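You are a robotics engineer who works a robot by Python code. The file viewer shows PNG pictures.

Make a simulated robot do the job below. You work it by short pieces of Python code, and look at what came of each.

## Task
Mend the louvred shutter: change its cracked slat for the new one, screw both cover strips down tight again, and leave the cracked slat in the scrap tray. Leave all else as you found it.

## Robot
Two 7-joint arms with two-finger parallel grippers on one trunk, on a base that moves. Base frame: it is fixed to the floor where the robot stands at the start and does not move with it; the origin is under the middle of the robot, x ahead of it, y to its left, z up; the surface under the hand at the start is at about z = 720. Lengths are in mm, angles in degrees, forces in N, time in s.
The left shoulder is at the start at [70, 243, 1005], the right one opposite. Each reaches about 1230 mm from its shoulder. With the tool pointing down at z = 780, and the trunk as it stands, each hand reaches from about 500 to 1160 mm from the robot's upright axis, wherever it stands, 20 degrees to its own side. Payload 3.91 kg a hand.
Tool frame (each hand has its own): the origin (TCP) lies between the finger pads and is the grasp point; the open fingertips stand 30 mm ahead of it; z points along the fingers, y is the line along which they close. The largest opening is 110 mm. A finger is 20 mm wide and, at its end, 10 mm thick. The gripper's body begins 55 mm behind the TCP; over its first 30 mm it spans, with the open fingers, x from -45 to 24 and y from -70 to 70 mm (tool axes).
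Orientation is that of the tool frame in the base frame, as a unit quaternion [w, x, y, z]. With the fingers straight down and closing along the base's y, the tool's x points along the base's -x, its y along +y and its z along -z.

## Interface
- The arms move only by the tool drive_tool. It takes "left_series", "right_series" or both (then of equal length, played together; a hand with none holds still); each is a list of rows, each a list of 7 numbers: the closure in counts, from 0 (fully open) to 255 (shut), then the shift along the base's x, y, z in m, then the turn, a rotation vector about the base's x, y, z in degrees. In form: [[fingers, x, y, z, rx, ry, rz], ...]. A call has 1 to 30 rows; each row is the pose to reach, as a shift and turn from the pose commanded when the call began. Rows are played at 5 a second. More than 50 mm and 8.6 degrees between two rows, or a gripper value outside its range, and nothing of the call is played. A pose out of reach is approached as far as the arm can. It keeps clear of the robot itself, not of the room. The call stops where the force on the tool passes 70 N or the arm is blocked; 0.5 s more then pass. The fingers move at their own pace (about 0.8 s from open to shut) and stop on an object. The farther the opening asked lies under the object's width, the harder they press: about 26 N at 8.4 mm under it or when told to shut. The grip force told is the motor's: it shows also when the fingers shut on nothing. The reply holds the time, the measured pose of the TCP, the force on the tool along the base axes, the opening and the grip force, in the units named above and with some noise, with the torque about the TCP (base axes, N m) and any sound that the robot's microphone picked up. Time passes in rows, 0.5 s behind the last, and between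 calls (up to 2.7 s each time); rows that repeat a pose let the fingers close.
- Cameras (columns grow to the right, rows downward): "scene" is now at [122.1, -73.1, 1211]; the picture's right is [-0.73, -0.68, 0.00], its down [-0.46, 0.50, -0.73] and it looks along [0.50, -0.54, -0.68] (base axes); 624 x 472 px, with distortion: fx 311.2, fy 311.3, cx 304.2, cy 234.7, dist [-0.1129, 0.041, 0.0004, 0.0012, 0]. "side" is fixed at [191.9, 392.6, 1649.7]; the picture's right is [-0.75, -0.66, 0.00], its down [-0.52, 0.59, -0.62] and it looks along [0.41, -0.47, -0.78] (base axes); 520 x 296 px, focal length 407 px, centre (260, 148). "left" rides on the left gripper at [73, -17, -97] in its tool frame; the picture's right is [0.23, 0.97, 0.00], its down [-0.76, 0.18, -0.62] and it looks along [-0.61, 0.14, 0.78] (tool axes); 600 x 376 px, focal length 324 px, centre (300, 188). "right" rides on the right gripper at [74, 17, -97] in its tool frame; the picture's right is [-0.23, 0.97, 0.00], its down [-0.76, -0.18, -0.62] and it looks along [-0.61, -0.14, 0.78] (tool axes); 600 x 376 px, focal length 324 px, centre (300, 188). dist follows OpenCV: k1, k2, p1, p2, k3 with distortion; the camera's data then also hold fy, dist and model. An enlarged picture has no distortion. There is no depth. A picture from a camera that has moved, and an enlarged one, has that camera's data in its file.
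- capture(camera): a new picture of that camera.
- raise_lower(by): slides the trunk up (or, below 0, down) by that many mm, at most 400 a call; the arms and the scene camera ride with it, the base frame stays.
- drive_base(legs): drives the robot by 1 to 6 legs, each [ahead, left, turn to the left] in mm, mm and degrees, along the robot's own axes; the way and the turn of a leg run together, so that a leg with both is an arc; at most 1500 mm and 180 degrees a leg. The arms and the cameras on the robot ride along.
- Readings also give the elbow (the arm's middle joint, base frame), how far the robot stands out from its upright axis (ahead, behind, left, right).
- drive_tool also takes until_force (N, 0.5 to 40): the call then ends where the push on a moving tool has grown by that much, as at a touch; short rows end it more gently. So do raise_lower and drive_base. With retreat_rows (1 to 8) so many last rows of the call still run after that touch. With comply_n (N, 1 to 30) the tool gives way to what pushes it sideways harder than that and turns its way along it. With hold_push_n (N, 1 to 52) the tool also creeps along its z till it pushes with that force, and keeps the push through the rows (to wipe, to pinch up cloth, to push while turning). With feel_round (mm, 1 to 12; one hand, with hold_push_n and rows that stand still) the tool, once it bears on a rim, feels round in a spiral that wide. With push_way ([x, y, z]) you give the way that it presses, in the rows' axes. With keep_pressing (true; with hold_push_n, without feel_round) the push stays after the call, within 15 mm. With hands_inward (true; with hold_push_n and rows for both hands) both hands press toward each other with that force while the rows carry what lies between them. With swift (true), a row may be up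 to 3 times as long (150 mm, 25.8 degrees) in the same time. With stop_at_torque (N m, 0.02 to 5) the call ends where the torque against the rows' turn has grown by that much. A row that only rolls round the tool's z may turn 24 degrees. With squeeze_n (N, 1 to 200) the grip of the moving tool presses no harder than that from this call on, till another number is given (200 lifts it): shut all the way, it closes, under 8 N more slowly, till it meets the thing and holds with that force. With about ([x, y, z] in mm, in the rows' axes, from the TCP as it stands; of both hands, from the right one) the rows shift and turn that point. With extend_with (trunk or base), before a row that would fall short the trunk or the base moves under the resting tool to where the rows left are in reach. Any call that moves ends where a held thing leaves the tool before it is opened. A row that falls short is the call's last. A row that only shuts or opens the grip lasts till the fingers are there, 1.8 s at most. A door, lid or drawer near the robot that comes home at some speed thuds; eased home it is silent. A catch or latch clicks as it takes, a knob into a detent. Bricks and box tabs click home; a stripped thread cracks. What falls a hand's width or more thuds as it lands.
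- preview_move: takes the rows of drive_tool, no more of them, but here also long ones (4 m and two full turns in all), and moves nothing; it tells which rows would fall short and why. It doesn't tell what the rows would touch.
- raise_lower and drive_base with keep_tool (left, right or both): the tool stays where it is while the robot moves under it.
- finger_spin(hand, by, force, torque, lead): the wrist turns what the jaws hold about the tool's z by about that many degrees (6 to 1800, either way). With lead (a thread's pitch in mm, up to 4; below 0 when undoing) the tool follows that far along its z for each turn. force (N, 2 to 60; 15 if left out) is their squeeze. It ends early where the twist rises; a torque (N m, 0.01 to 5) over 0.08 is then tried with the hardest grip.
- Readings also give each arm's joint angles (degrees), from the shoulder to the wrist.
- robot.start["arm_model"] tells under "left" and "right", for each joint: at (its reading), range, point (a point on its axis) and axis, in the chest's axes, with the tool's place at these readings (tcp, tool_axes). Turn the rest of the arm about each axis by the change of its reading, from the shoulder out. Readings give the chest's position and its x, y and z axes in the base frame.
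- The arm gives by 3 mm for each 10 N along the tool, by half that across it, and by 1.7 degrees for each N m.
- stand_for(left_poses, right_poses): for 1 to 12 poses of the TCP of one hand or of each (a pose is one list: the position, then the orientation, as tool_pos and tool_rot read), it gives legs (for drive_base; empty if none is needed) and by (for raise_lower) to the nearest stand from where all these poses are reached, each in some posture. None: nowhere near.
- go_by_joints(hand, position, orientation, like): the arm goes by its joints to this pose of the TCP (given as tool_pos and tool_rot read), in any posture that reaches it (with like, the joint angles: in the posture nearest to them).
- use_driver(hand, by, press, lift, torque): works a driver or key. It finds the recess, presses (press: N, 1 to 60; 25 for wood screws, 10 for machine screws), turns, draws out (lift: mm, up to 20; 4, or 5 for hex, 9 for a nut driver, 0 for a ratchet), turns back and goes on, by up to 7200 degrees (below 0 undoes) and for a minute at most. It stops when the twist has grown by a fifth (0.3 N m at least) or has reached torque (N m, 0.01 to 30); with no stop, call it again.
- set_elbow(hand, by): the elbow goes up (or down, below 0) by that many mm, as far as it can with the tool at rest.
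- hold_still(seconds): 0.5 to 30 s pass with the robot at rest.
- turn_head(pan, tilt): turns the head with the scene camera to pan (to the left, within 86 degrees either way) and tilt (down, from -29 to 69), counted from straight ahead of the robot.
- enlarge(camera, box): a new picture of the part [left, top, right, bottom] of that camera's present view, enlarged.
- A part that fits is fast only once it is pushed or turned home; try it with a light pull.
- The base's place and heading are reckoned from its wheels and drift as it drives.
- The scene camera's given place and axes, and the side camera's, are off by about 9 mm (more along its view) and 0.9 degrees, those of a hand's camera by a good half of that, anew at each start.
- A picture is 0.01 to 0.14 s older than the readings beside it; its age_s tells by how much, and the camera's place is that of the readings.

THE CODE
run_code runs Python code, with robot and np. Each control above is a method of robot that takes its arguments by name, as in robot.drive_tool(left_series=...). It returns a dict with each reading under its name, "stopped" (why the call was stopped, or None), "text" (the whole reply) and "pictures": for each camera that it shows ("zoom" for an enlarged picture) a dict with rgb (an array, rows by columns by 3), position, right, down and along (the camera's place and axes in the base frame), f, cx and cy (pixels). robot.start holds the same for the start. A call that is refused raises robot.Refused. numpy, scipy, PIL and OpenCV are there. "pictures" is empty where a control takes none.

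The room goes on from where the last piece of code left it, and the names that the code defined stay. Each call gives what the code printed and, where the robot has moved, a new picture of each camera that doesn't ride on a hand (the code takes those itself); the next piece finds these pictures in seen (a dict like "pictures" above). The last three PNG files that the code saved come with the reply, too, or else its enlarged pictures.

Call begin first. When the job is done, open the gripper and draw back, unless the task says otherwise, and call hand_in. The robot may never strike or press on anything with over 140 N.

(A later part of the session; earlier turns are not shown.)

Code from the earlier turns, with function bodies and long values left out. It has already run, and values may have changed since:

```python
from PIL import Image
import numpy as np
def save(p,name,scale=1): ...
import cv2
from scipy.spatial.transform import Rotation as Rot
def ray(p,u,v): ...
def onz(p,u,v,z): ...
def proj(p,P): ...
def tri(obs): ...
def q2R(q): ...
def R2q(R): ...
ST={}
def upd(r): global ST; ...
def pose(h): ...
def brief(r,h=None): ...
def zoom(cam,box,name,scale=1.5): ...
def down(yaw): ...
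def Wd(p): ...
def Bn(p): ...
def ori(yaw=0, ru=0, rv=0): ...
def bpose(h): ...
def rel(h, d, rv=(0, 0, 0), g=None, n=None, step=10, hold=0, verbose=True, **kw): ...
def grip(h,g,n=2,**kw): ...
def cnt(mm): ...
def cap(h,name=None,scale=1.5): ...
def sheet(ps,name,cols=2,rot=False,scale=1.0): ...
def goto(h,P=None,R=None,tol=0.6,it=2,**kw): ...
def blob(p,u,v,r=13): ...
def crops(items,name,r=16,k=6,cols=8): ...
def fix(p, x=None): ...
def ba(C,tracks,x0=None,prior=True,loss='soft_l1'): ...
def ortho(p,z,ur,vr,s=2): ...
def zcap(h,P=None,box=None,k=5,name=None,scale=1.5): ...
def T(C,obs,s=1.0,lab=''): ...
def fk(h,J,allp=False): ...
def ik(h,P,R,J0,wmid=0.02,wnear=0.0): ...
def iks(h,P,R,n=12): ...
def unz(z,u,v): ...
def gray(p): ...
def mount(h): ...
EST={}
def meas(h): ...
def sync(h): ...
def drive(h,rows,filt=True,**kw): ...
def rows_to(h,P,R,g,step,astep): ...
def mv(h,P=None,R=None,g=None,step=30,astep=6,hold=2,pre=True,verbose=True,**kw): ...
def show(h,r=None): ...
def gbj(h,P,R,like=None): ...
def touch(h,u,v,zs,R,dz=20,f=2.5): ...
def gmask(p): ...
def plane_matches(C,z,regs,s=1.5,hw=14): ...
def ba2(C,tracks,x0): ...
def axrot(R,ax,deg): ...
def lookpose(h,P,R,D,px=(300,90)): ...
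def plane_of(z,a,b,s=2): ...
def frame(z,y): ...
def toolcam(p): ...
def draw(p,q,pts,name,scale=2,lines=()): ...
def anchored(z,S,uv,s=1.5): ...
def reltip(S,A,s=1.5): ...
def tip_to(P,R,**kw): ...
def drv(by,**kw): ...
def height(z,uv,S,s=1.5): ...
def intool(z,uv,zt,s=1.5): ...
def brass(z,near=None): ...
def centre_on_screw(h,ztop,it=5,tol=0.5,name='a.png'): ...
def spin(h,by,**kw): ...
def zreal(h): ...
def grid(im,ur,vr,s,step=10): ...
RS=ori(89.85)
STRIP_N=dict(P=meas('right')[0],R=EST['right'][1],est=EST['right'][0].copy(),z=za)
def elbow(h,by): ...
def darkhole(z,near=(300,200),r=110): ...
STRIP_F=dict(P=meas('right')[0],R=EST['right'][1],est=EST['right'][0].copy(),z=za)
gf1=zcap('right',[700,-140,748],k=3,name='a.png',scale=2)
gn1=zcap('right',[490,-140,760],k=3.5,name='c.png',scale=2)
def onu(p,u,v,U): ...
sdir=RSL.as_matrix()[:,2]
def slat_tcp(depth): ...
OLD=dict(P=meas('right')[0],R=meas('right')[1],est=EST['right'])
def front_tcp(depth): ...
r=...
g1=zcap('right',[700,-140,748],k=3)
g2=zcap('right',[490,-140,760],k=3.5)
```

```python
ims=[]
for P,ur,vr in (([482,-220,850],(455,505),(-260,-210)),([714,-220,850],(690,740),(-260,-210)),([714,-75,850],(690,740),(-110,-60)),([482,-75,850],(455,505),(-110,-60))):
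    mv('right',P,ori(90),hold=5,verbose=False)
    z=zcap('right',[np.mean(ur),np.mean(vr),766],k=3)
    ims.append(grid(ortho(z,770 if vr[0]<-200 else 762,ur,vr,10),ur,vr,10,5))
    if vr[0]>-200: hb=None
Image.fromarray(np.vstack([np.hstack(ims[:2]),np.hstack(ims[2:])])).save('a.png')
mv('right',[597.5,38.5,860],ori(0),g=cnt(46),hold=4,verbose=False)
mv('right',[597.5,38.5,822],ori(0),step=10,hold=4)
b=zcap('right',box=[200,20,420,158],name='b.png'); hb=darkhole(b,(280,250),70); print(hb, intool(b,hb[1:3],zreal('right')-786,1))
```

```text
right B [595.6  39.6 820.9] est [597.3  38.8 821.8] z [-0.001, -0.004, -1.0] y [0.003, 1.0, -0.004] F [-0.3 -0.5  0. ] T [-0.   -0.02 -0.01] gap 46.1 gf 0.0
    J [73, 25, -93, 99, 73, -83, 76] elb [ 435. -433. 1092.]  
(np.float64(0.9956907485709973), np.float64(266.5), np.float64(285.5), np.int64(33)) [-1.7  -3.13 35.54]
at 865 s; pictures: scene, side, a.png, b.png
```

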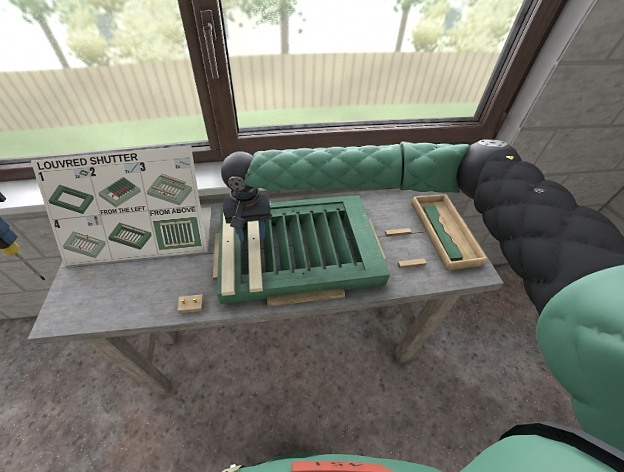

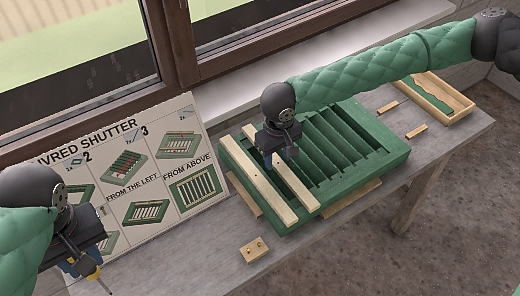

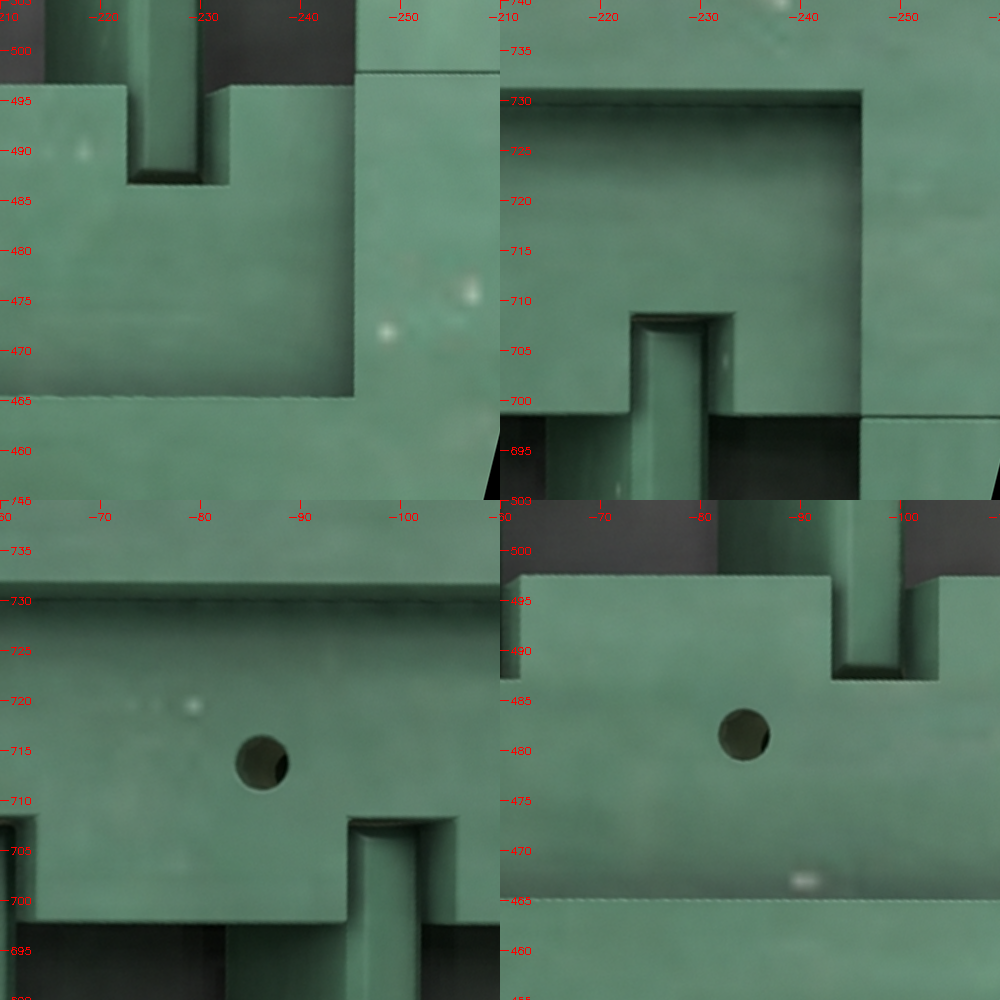

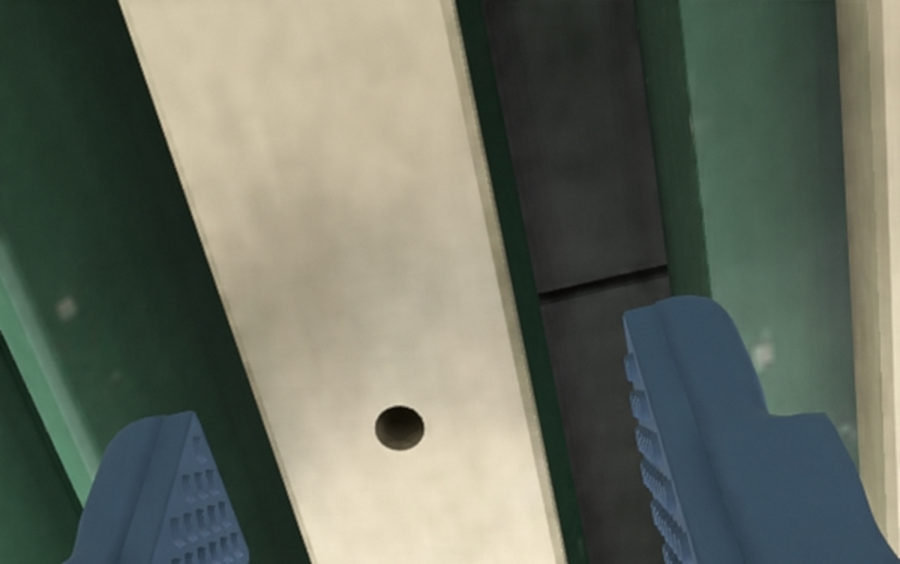

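```python
def pick_strip():
    b=zcap('right',box=[200,20,420,158]); hb=darkhole(b,(280,270),70); o=intool(b,hb[1:3],zreal('right')-786,1); print(hb,o)
    d=EST['right'][1].apply([o[0],o[1],0])*0.9
    mv('right',[*(EST['right'][0]+d)[:2],809.2],ori(0),step=3,hold=3,until_force=3,pre=False)
    b=zcap('right',box=[200,50,420,188]); hb=darkhole(b,(280,230),70); o=intool(b,hb[1:3],zreal('right')-786,1); print(hb,o)
    if np.hypot(*o[:2])>1.0:
        d=EST['right'][1].apply([o[0],o[1],0])*0.7; rel('right',[d[0],d[1],0],hold=3,filt=False)
    grip('right',cnt(35),n=2); grip('right',255,n=4)
    b=zcap('right',box=[200,50,420,188]); hb=darkhole(b,(280,230),70); zt=zreal('right')-786; o=intool(b,hb[1:3],zt,1); print('in hand',hb,o)
    rel('right',[0,0,35],step=3,hold=0,verbose=False)
    return o
oF=pick_strip()
print('old grips',darkhole(STRIP_F['z'],(280,230),70),darkhole(STRIP_N['z'],(280,230),70))
mv('right',[610,-50,848],ori(35),step=10,astep=3,verbose=False,hold=0)
mv('right',[700,-86,845],RS,step=10,astep=3,verbose=False,hold=0)
HF=np.array([714.0,-86.0,762.]); HN=np.array([482.0,-85.0,762.])
def strip_tcp(H,o,du,z): return np.array([H[0]+du,H[1],z])-RS.apply([o[0],o[1],0])*[1,1,0]
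mv('right',strip_tcp(HF,oF,-2.5,813),RS,step=5,hold=4)
a=zcap('right',box=[200,50,420,188],name='a.png')
zoom('scene',[226,190,286,235],'b.png'); zoom('scene',[310,182,370,227],'c.png')
```

```text
(np.float64(0.996935362006711), np.float64(266.5), np.float64(285.5), np.int64(33)) [-1.7  -3.13 35.54]
right B [598.4  35.3 809.6] est [598.8  36.  809.3] z [-0.002, -0.002, -1.0] y [0.003, 1.0, -0.002] F [ 0.2 -0.6  0. ] T [ 0.01 -0.01  0.03] gap 46.1 gf 0.1
    J [73, 25, -94, 99, 72, -82, 76] elb [ 434. -438. 1089.]  
(np.float64(1.0190337328522743), np.float64(289.0), np.float64(219.0), np.int64(36)) [ 0.94  1.4  23.48]
right B [598.2  35.1 809.6] est [598.1  37.  809.3] z [-0.001, -0.004, -1.0] y [0.003, 1.0, -0.004] F [ 0.3 -0.2 -0.2] T [0.02 0.01 0.05] gap 46.1 gf 0.0
    J [72, 25, -94, 99, 72, -82, 76] elb [ 435. -436. 1089.]  
right B [597.8  34.8 809.6] est [598.1  37.  809.3] z [0.002, -0.002, -1.0] y [0.003, 1.0, -0.002] F [ 0.   0.  -0.5] T [0.02 0.01 0.05] gap 34.7 gf 0.1
    J [72, 25, -94, 99, 72, -81, 76] elb [ 432. -435. 1089.]  
right B [597.5  34.8 809.8] est [598.1  37.  809.3] z [0.001, -0.004, -1.0] y [0.003, 1.0, -0.004] F [ 0.5 -0.3  1.6] T [-0.02 -0.07  0.03] gap 31.1 gf 25.6
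    J [72, 25, -94, 99, 72, -82, 76] elb [ 435. -435. 1088.]  
in hand (np.float64(0.9991393649657875), np.float64(281.0), np.float64(223.0), np.int64(36)) [ 0.58 -0.01 23.4 ]
old grips (np.float64(0.9981288573906009), np.float64(282.5), np.float64(231.0), np.int64(35)) (np.float64(0.9857338410852873), np.float64(282.0), np.float64(229.5), np.int64(36))
right B [710.2 -87.4 812.8] est [711.4 -86.1 812.9] z [-0.003, -0.0, -1.0] y [-1.0, -0.001, 0.003] F [-0.4  0.4 -1.4] T [0.02 0.04 0.  ] gap 31.1 gf 25.8
    J [78, 31, -98, 88, 79, -76, -31] elb [ 427. -488. 1140.]
at 882 s; pictures: scene, side, a.png, b.png, c.png
```

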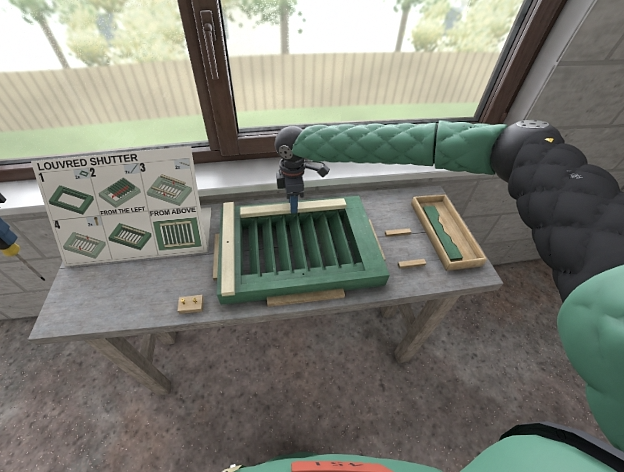

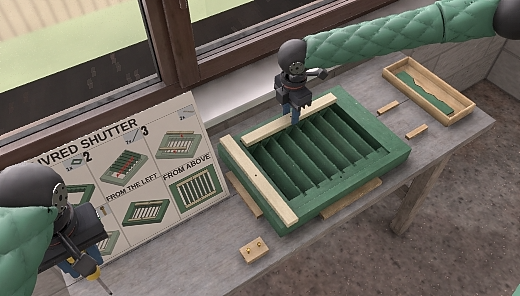

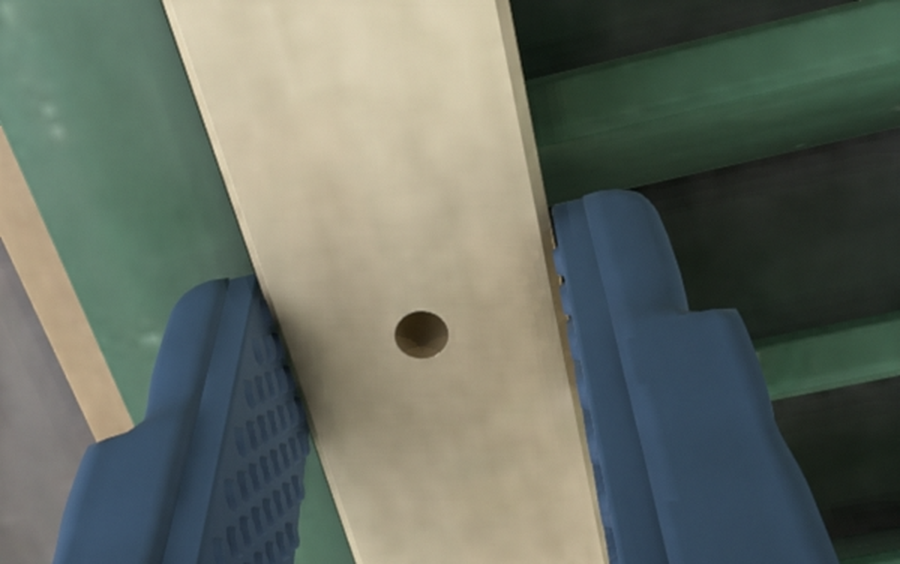

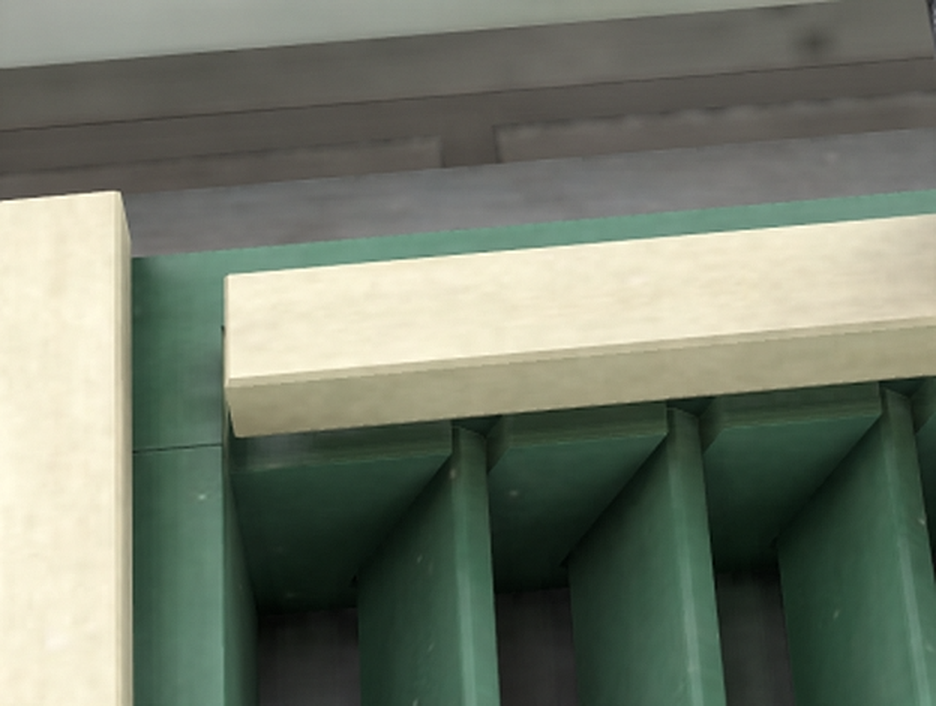

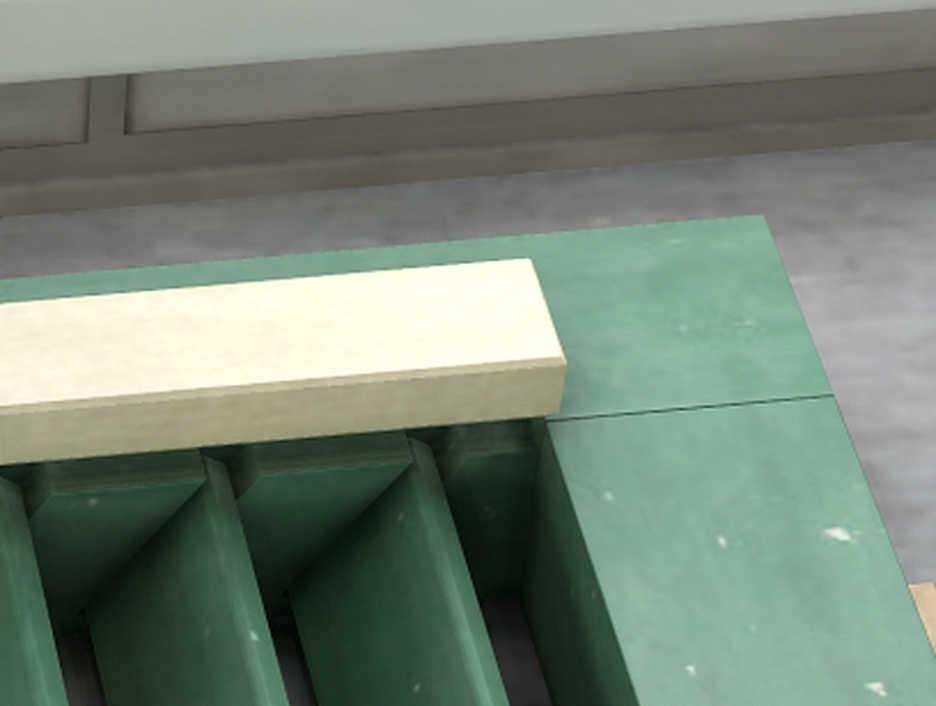

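```python
rel('right',[0,1.8,-2],hold=3,filt=False)
zl_=zoom('scene',[226,195,276,233],'b.png'); zr_=zoom('scene',[320,188,370,226],'c.png'); print(meas('right')[0])
```

```text
right B [710.2 -84.5 811.6] est [711.4 -84.3 810.9] z [-0.003, -0.0, -1.0] y [-1.0, -0.001, 0.003] F [-0.4 -0.2 -1.2] T [ 0.02 -0.03  0.01] gap 31.1 gf 25.7
    J [78, 31, -98, 88, 79, -76, -30] elb [ 426. -485. 1138.]  
[710.8  -84.92 811.23]
at 883 s; pictures: scene, side, b.png, c.png
```

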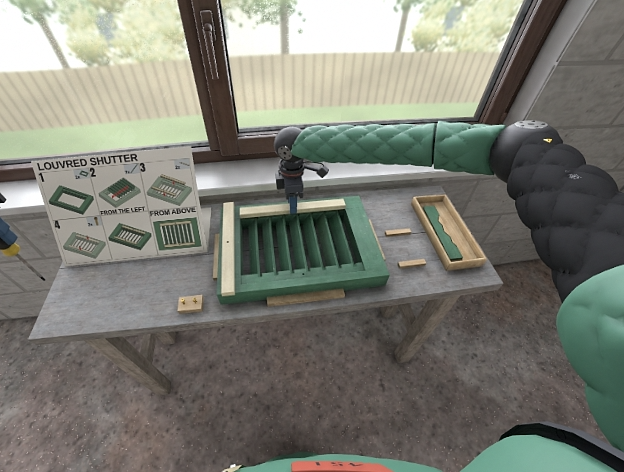

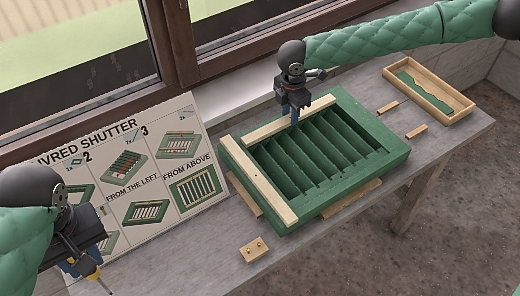

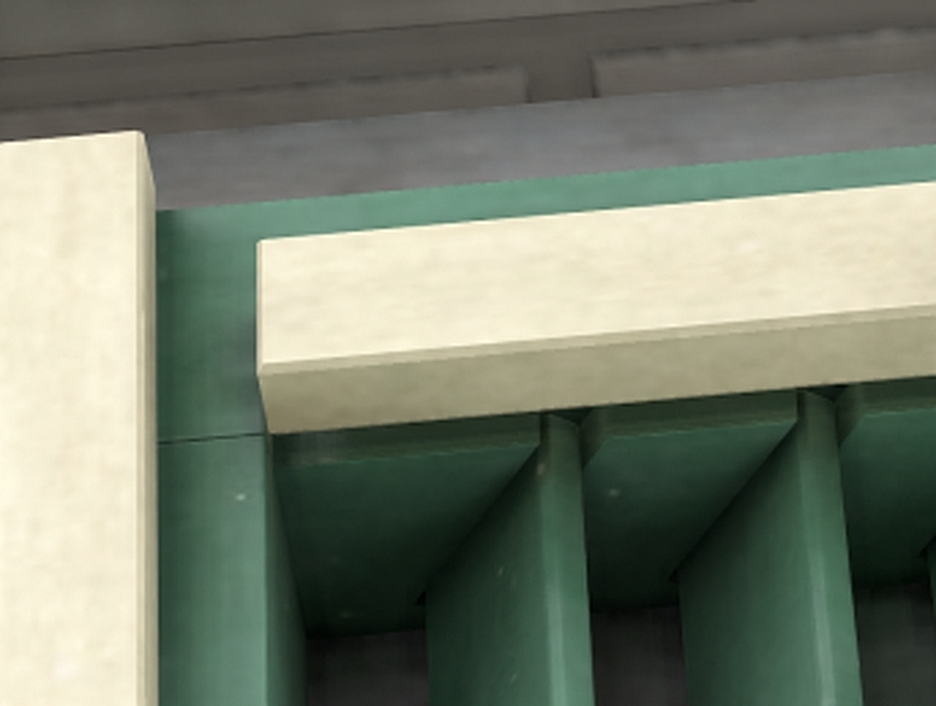

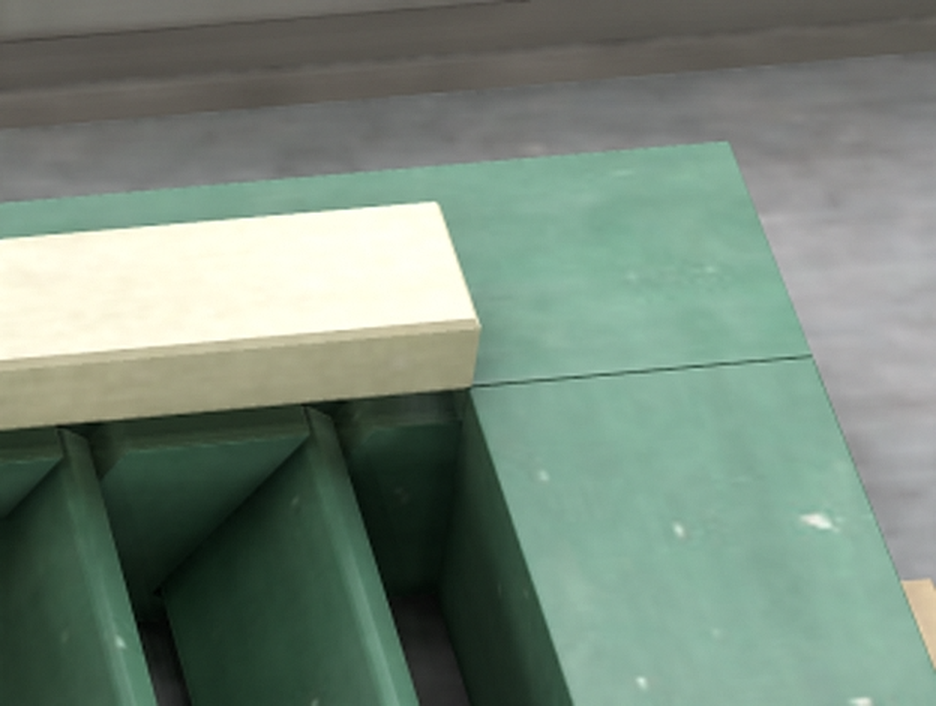

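```python
r=rel('right',[0,0,-13],step=0.8,hold=1,until_force=3.5)
zl_=zoom('scene',[226,195,276,233],'b.png'); zr_=zoom('scene',[320,188,370,226],'c.png'); print(meas('right')[0])
a=zcap('right',box=[200,50,420,188],name='a.png')
```

```text
right B [712.5 -85.  802. ] est [712.8 -85.8 801.7] z [-0.003, -0.0, -1.0] y [-1.0, -0.001, 0.003] F [ 0.4  0.2 -0.2] T [-0.   -0.02 -0.01] gap 31.1 gf 25.9
    J [77, 31, -98, 87, 79, -75, -31] elb [ 427. -482. 1134.] STOP stopped in row 16 (right hand): the force on the tool changed by as much as was asked; the commanded pose now  
[712.77 -85.84 801.72]
at 887 s; pictures: scene, side, b.png, c.png, a.png
```

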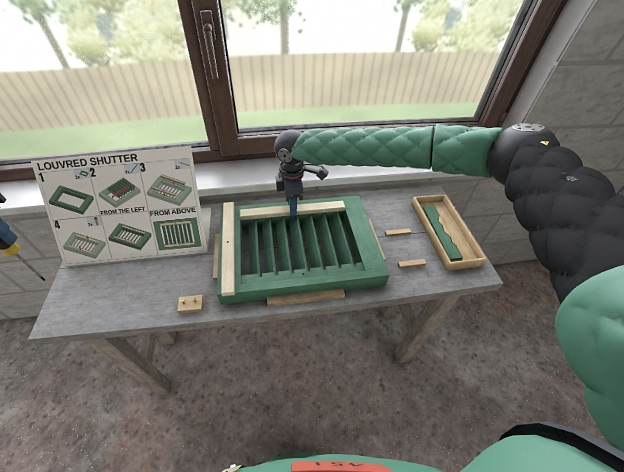

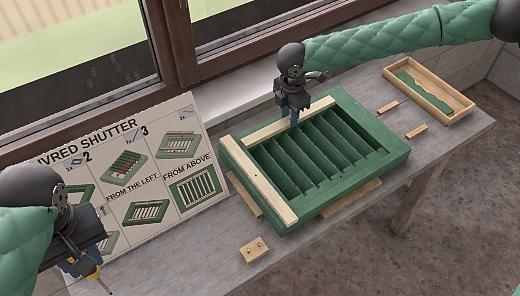

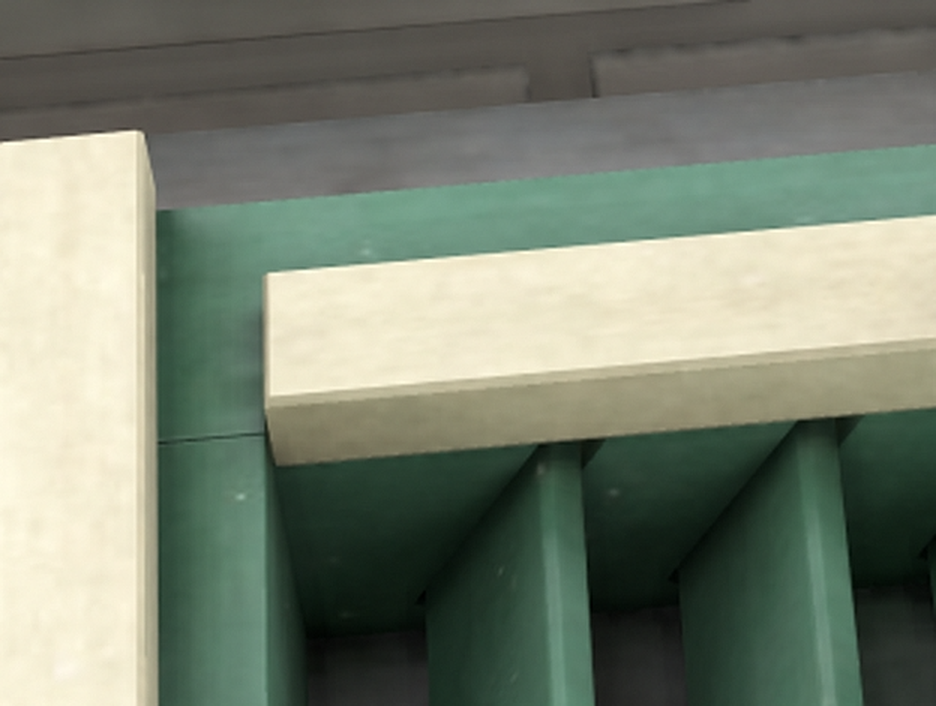

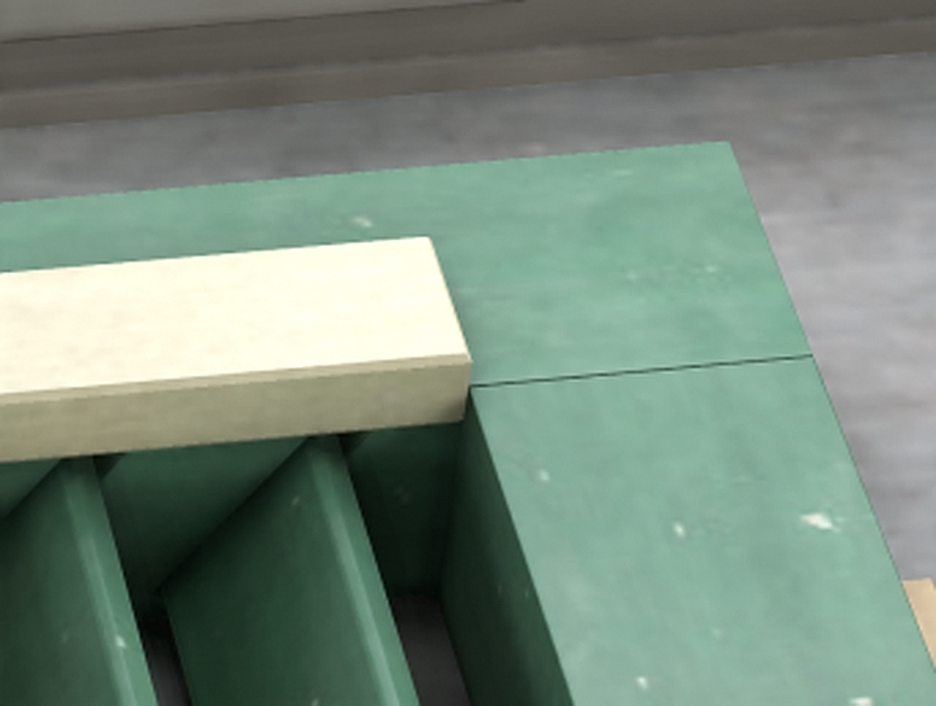

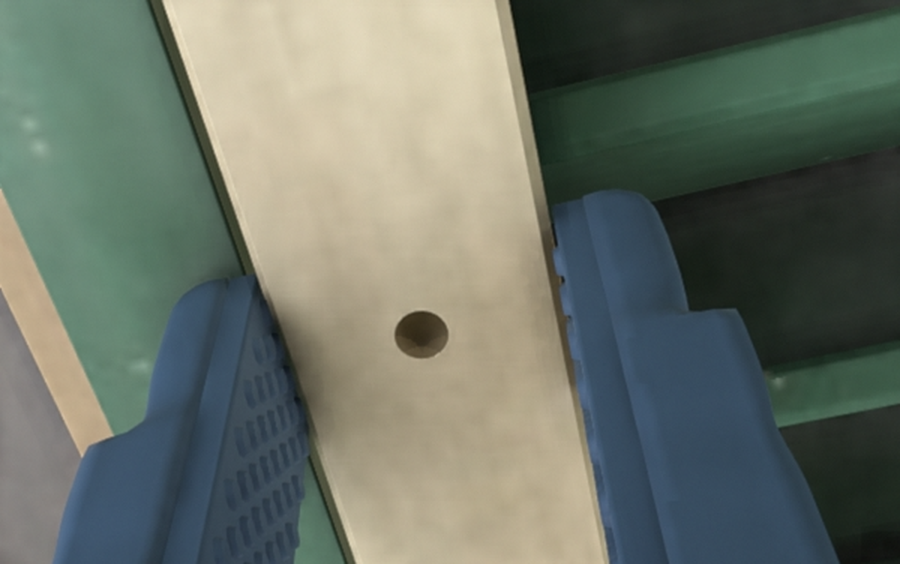

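```python
r=rel('right',[2.0,0,0],step=0.5,hold=3,until_force=3.5)
a=zcap('right',box=[200,50,420,188]); sheet([STRIP_F['z'],a],'a.png',2,scale=1.5)
def stripoff(z,zt,patch):
    # place of the strip's hole relative to frame texture, in the tool frame
    q=toolcam(z); hb=darkhole(z,(280,230),70); H=onz(q,hb[1],hb[2],zt); S=onz(q,patch[0],patch[1],zt+8); return (H-S)[:2]
def speck(z,uv,r=14):
    g=cv2.GaussianBlur(z['rgb'].astype(np.float32).sum(2),(0,0),2.0); u,v=int(uv[0]),int(uv[1]); ua=max(0,u-r); c=g[v-r:v+r,ua:u+r]; k=np.unravel_index(c.argmax(),c.shape); return ua+k[1]+.5,v-r+k[0]+.5
s0=speck(STRIP_F['z'],(42,99),7); print(s0,stripoff(STRIP_F['z'],23.1,s0))
```

```text
right B [713.1 -84.1 802.8] est [714.2 -85.1 801.9] z [-0.003, -0.0, -1.0] y [-1.0, -0.001, 0.003] F [ 0.  -0.8 -0.7] T [0.01 0.   0.02] gap 31.1 gf 25.8
    J [77, 30, -98, 87, 79, -75, -31] elb [ 424. -483. 1132.]  
(np.float64(41.5), np.float64(99.5)) [-27.1   32.06]
at 888 s; pictures: scene, side, a.png
```

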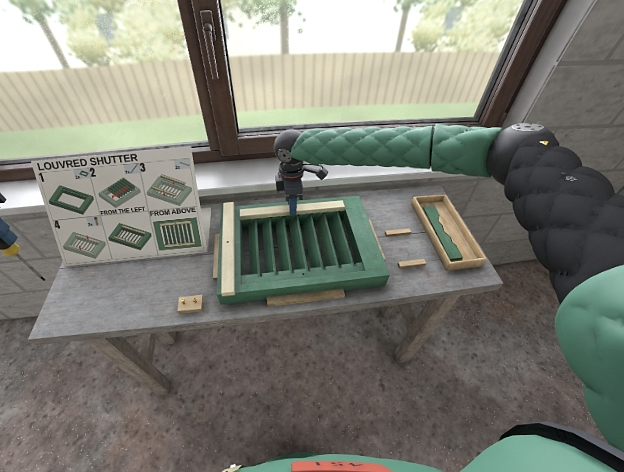

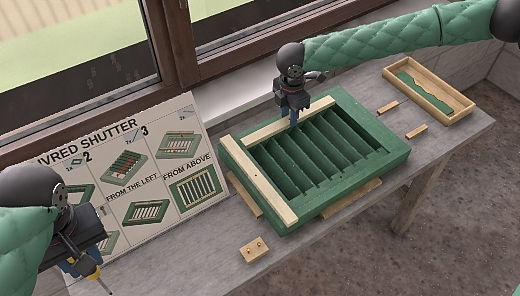

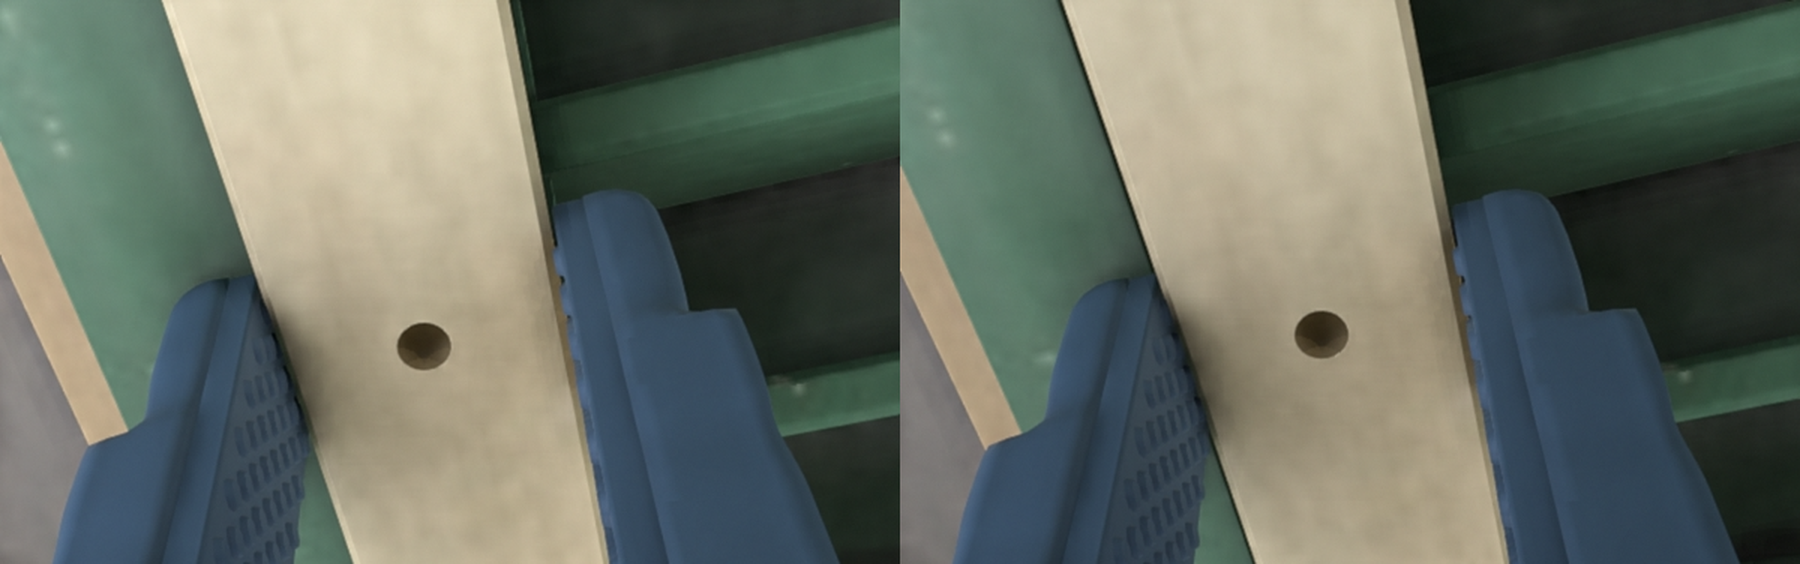

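```python
q=toolcam(a)
REF_F=(onz(q,443/1.5,354/1.5,22.8)-onz(q,75/1.5,160/1.5,30.8))[:2]; print('ref',REF_F)
def far_err(z,guess):
    s=speck(z,guess,8); return stripoff(z,23.6,s)-REF_F,s
e,s=far_err(a,(31,91)); print(e,s)
for i in range(4):
    if np.hypot(*e)<0.45: break
    d=-RS.apply([e[0],e[1],0]); rel('right',[d[0],d[1],0],n=2,hold=3,filt=False,verbose=False)
    a=zcap('right',box=[200,50,420,188]); e,s=far_err(a,s); print(e,s,Bn(ST['right_wrist_force']))
sheet([STRIP_F['z'],a],'a.png',2,scale=1.5)
```

```text
ref [-27.03  32.97]
[-0.16  0.54] (np.float64(30.5), np.float64(92.5))
[-0.08 -0.43] (np.float64(36.5), np.float64(91.5)) [-0.78 -0.93 -0.7 ]
at 889 s; pictures: scene, side, a.png
```

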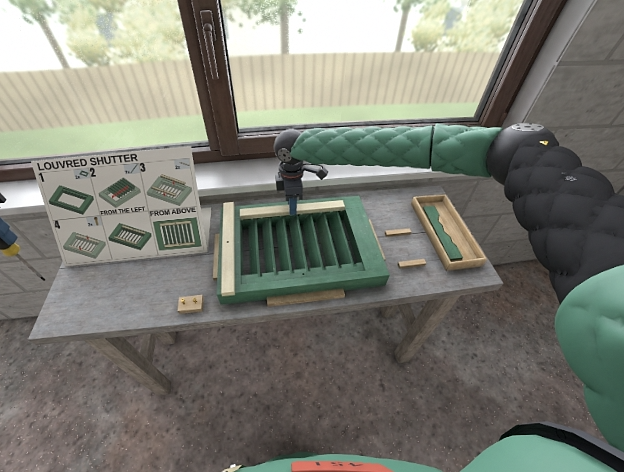

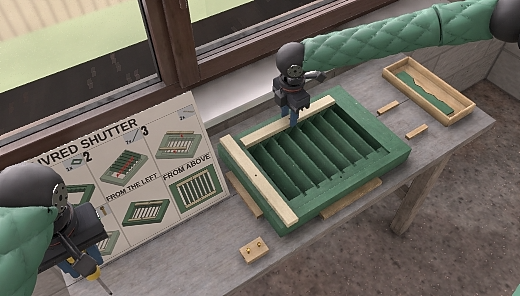

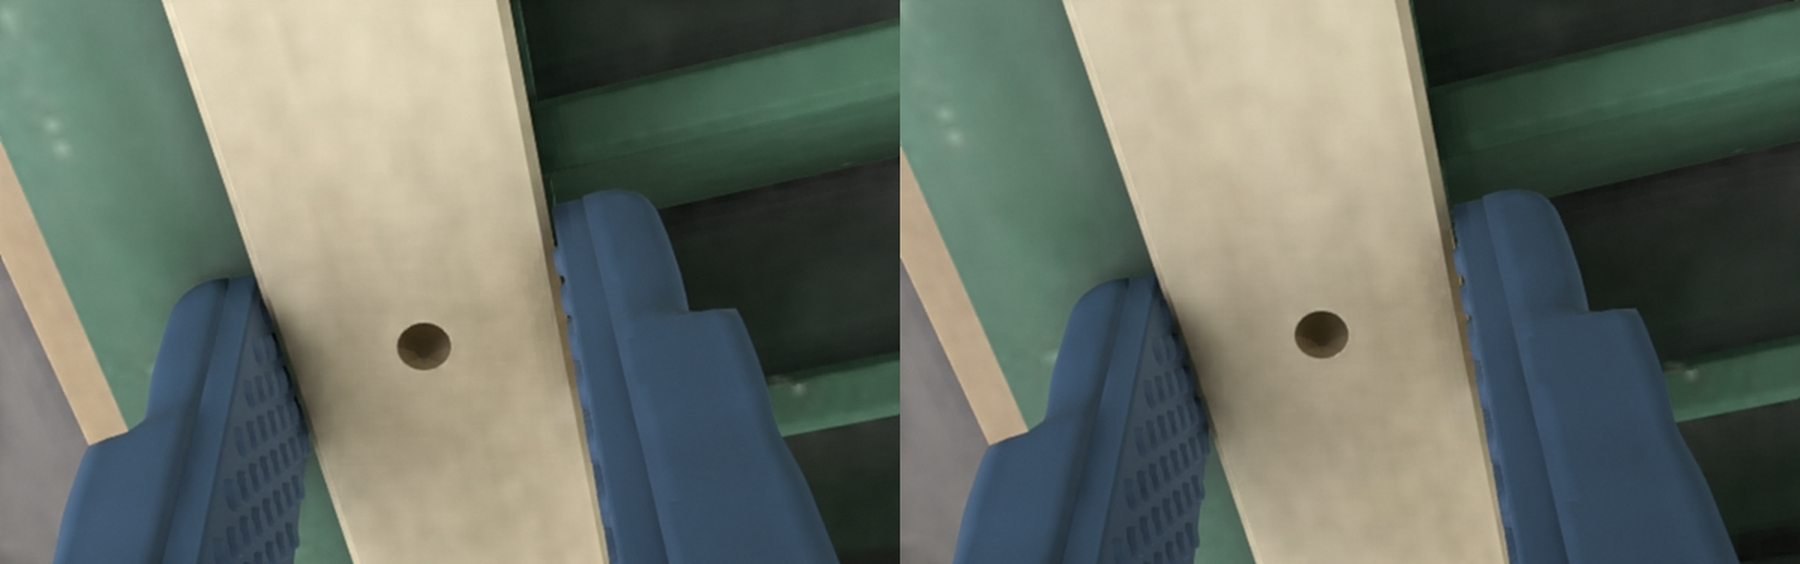

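```python
grip('right',cnt(46),n=3)
rel('right',[0,0,30],step=5,hold=1,verbose=False)
def look_down(S,name,D=190,px=(300,45)):
    q=toolcam({'hand':'right','f':324.4,'cx':300,'cy':188}); o,d=ray(q,*px)
    R0=ori(90); w=R0.apply(d); axv=np.cross(w,[0,0,-1]); R=Rot.from_rotvec(axv/np.linalg.norm(axv)*np.arccos(-w[2]))*R0
    P=np.array([S[0],S[1],778+D])-R.apply(o); mv('right',P,R,hold=4,verbose=False)
    z=zcap('right',[S[0],S[1],778],k=6); print('cam',fix(z)['position'])
    u,v=proj(fix(z),[S[0],S[1],778]); im=z['rgb'].astype(float); im=(255*(im/255)**0.55).astype(np.uint8)
    u=int(np.clip(u,75,525)); v=int(np.clip(v,75,300))
    Image.fromarray(im[v-75:v+75,u-75:u+75]).resize((750,750),Image.BICUBIC).save(name); return z
z=look_down(HF,'a.png')
```

```text
right B [712.4 -84.3 801.8] est [714.7 -85.3 801.9] z [-0.003, -0.0, -1.0] y [-1.0, -0.001, 0.003] F [0.1 0.2 0.5] T [0.   0.03 0.01] gap 45.7 gf 0.2
    J [77, 30, -98, 87, 79, -75, -31] elb [ 424. -483. 1132.]  
cam [713.03 -85.46 967.8 ]
at 894 s; pictures: scene, side, a.png
```

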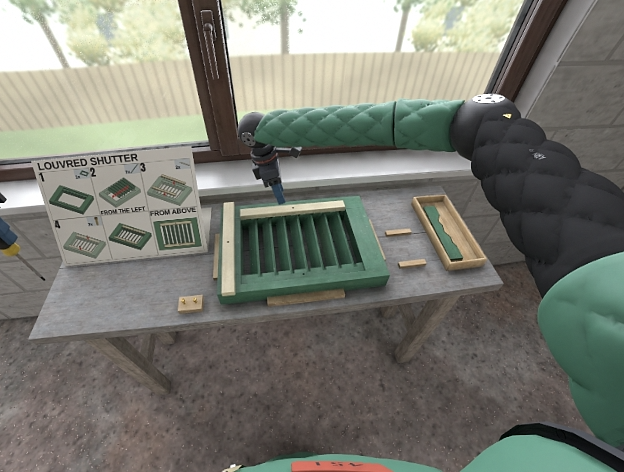

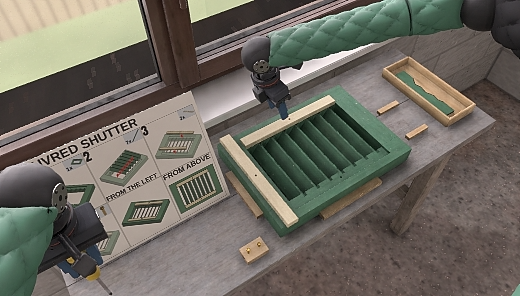

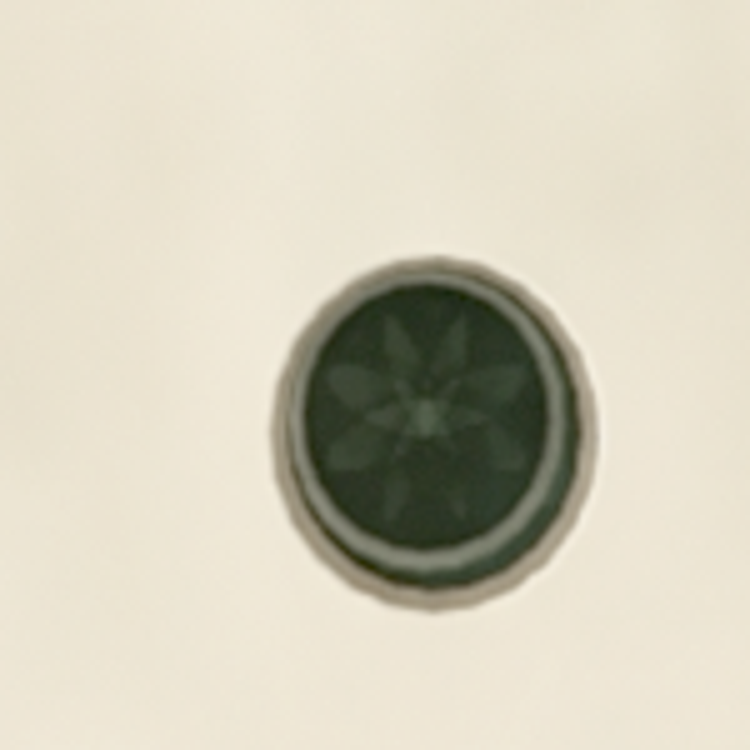

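```python
mv('right',[640,20,880],ori(30),verbose=False,hold=0)
mv('right',[597,107,860],ori(0),g=cnt(46),hold=3,verbose=False)
mv('right',[597,107,822],ori(0),step=10,hold=4)
oN=pick_strip()
mv('right',[590,20,848],ori(10),step=10,astep=3,verbose=False,hold=0)
mv('right',[560,-50,848],ori(50),step=10,astep=3,verbose=False,hold=0)
mv('right',[495,-85,845],RS,step=10,astep=3,verbose=False,hold=0)
mv('right',strip_tcp(HN,oN,2.5,812),RS,step=5,hold=4); print(meas('right')[0])
a=zcap('right',box=[200,50,420,188]); sheet([STRIP_N['z'],a],'a.png',2,scale=1.5)
zl_=zoom('scene',[222,255,272,293],'b.png'); zr_=zoom('scene',[335,243,385,281],'c.png')
```

```text
right B [595.9 106.4 820.2] est [596.7 106.9 821.5] z [0.002, -0.002, -1.0] y [0.001, 1.0, -0.002] F [ 0.3  0.5 -0.1] T [ 0.   -0.01 -0.02] gap 45.7 gf 0.0
    J [73, 18, -94, 95, 73, -82, 79] elb [ 455. -375. 1094.]  
(np.float64(0.9990219198254076), np.float64(280.0), np.float64(277.5), np.int64(34)) [-0.31 -0.38 34.63]
right B [596.9 106.4 809.4] est [597.1 106.7 809.2] z [0.002, -0.002, -1.0] y [0.001, 1.0, -0.002] F [ 0.5 -0.8  0.5] T [ 0.03 -0.03  0.03] gap 45.7 gf 0.1
    J [73, 18, -94, 94, 72, -82, 78] elb [ 455. -374. 1086.]  
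(np.float64(1.0079813062486704), np.float64(281.0), np.float64(221.0), np.int64(36)) [ 1.05  0.1  23.19]
right B [597.2 107.  809.1] est [596.4 106.7 809.2] z [0.002, -0.002, -1.0] y [0.001, 1.0, -0.002] F [ 0.4 -0.1  0.4] T [ 0.01  0.01 -0.01] gap 45.7 gf 0.2
    J [73, 18, -94, 94, 72, -82, 78] elb [ 453. -371. 1087.]  
right B [595.4 105.7 810.5] est [596.4 106.7 809.2] z [0.002, -0.002, -1.0] y [0.001, 1.0, -0.002] F [-0.1  0.2  0.6] T [ 0.02 -0.04  0.  ] gap 34.7 gf 0.0
    J [73, 18, -94, 94, 72, -82, 78] elb [ 453. -371. 1087.]  
right B [596.5 107.6 808.7] est [596.4 106.7 809.2] z [0.001, -0.004, -1.0] y [0.001, 1.0, -0.004] F [ 0.3  0.2 -0.2] T [ 0.    0.11 -0.03] gap 30.8 gf 25.9
    J [73, 18, -94, 94, 72, -82, 78] elb [ 455. -371. 1087.]  
in hand (np.float64(0.9991393649657875), np.float64(282.0), np.float64(230.0), np.int64(36)) [-0.19 -0.03 22.47]
right B [484.5 -84.9 811.3] est [484.7 -85.2 811.8] z [-0.003, 0.002, -1.0] y [-1.0, 0.005, 0.003] F [ 0.8  0.  -0.4] T [ 0.02 -0.    0.01] gap 30.8 gf 25.9
    J [77, 40, -104, 118, 70, -76, -7] elb [ 378. -560. 1142.]  
[485.28 -85.36 811.34]
at 918 s; pictures: scene, side, a.png, b.png, c.png
```

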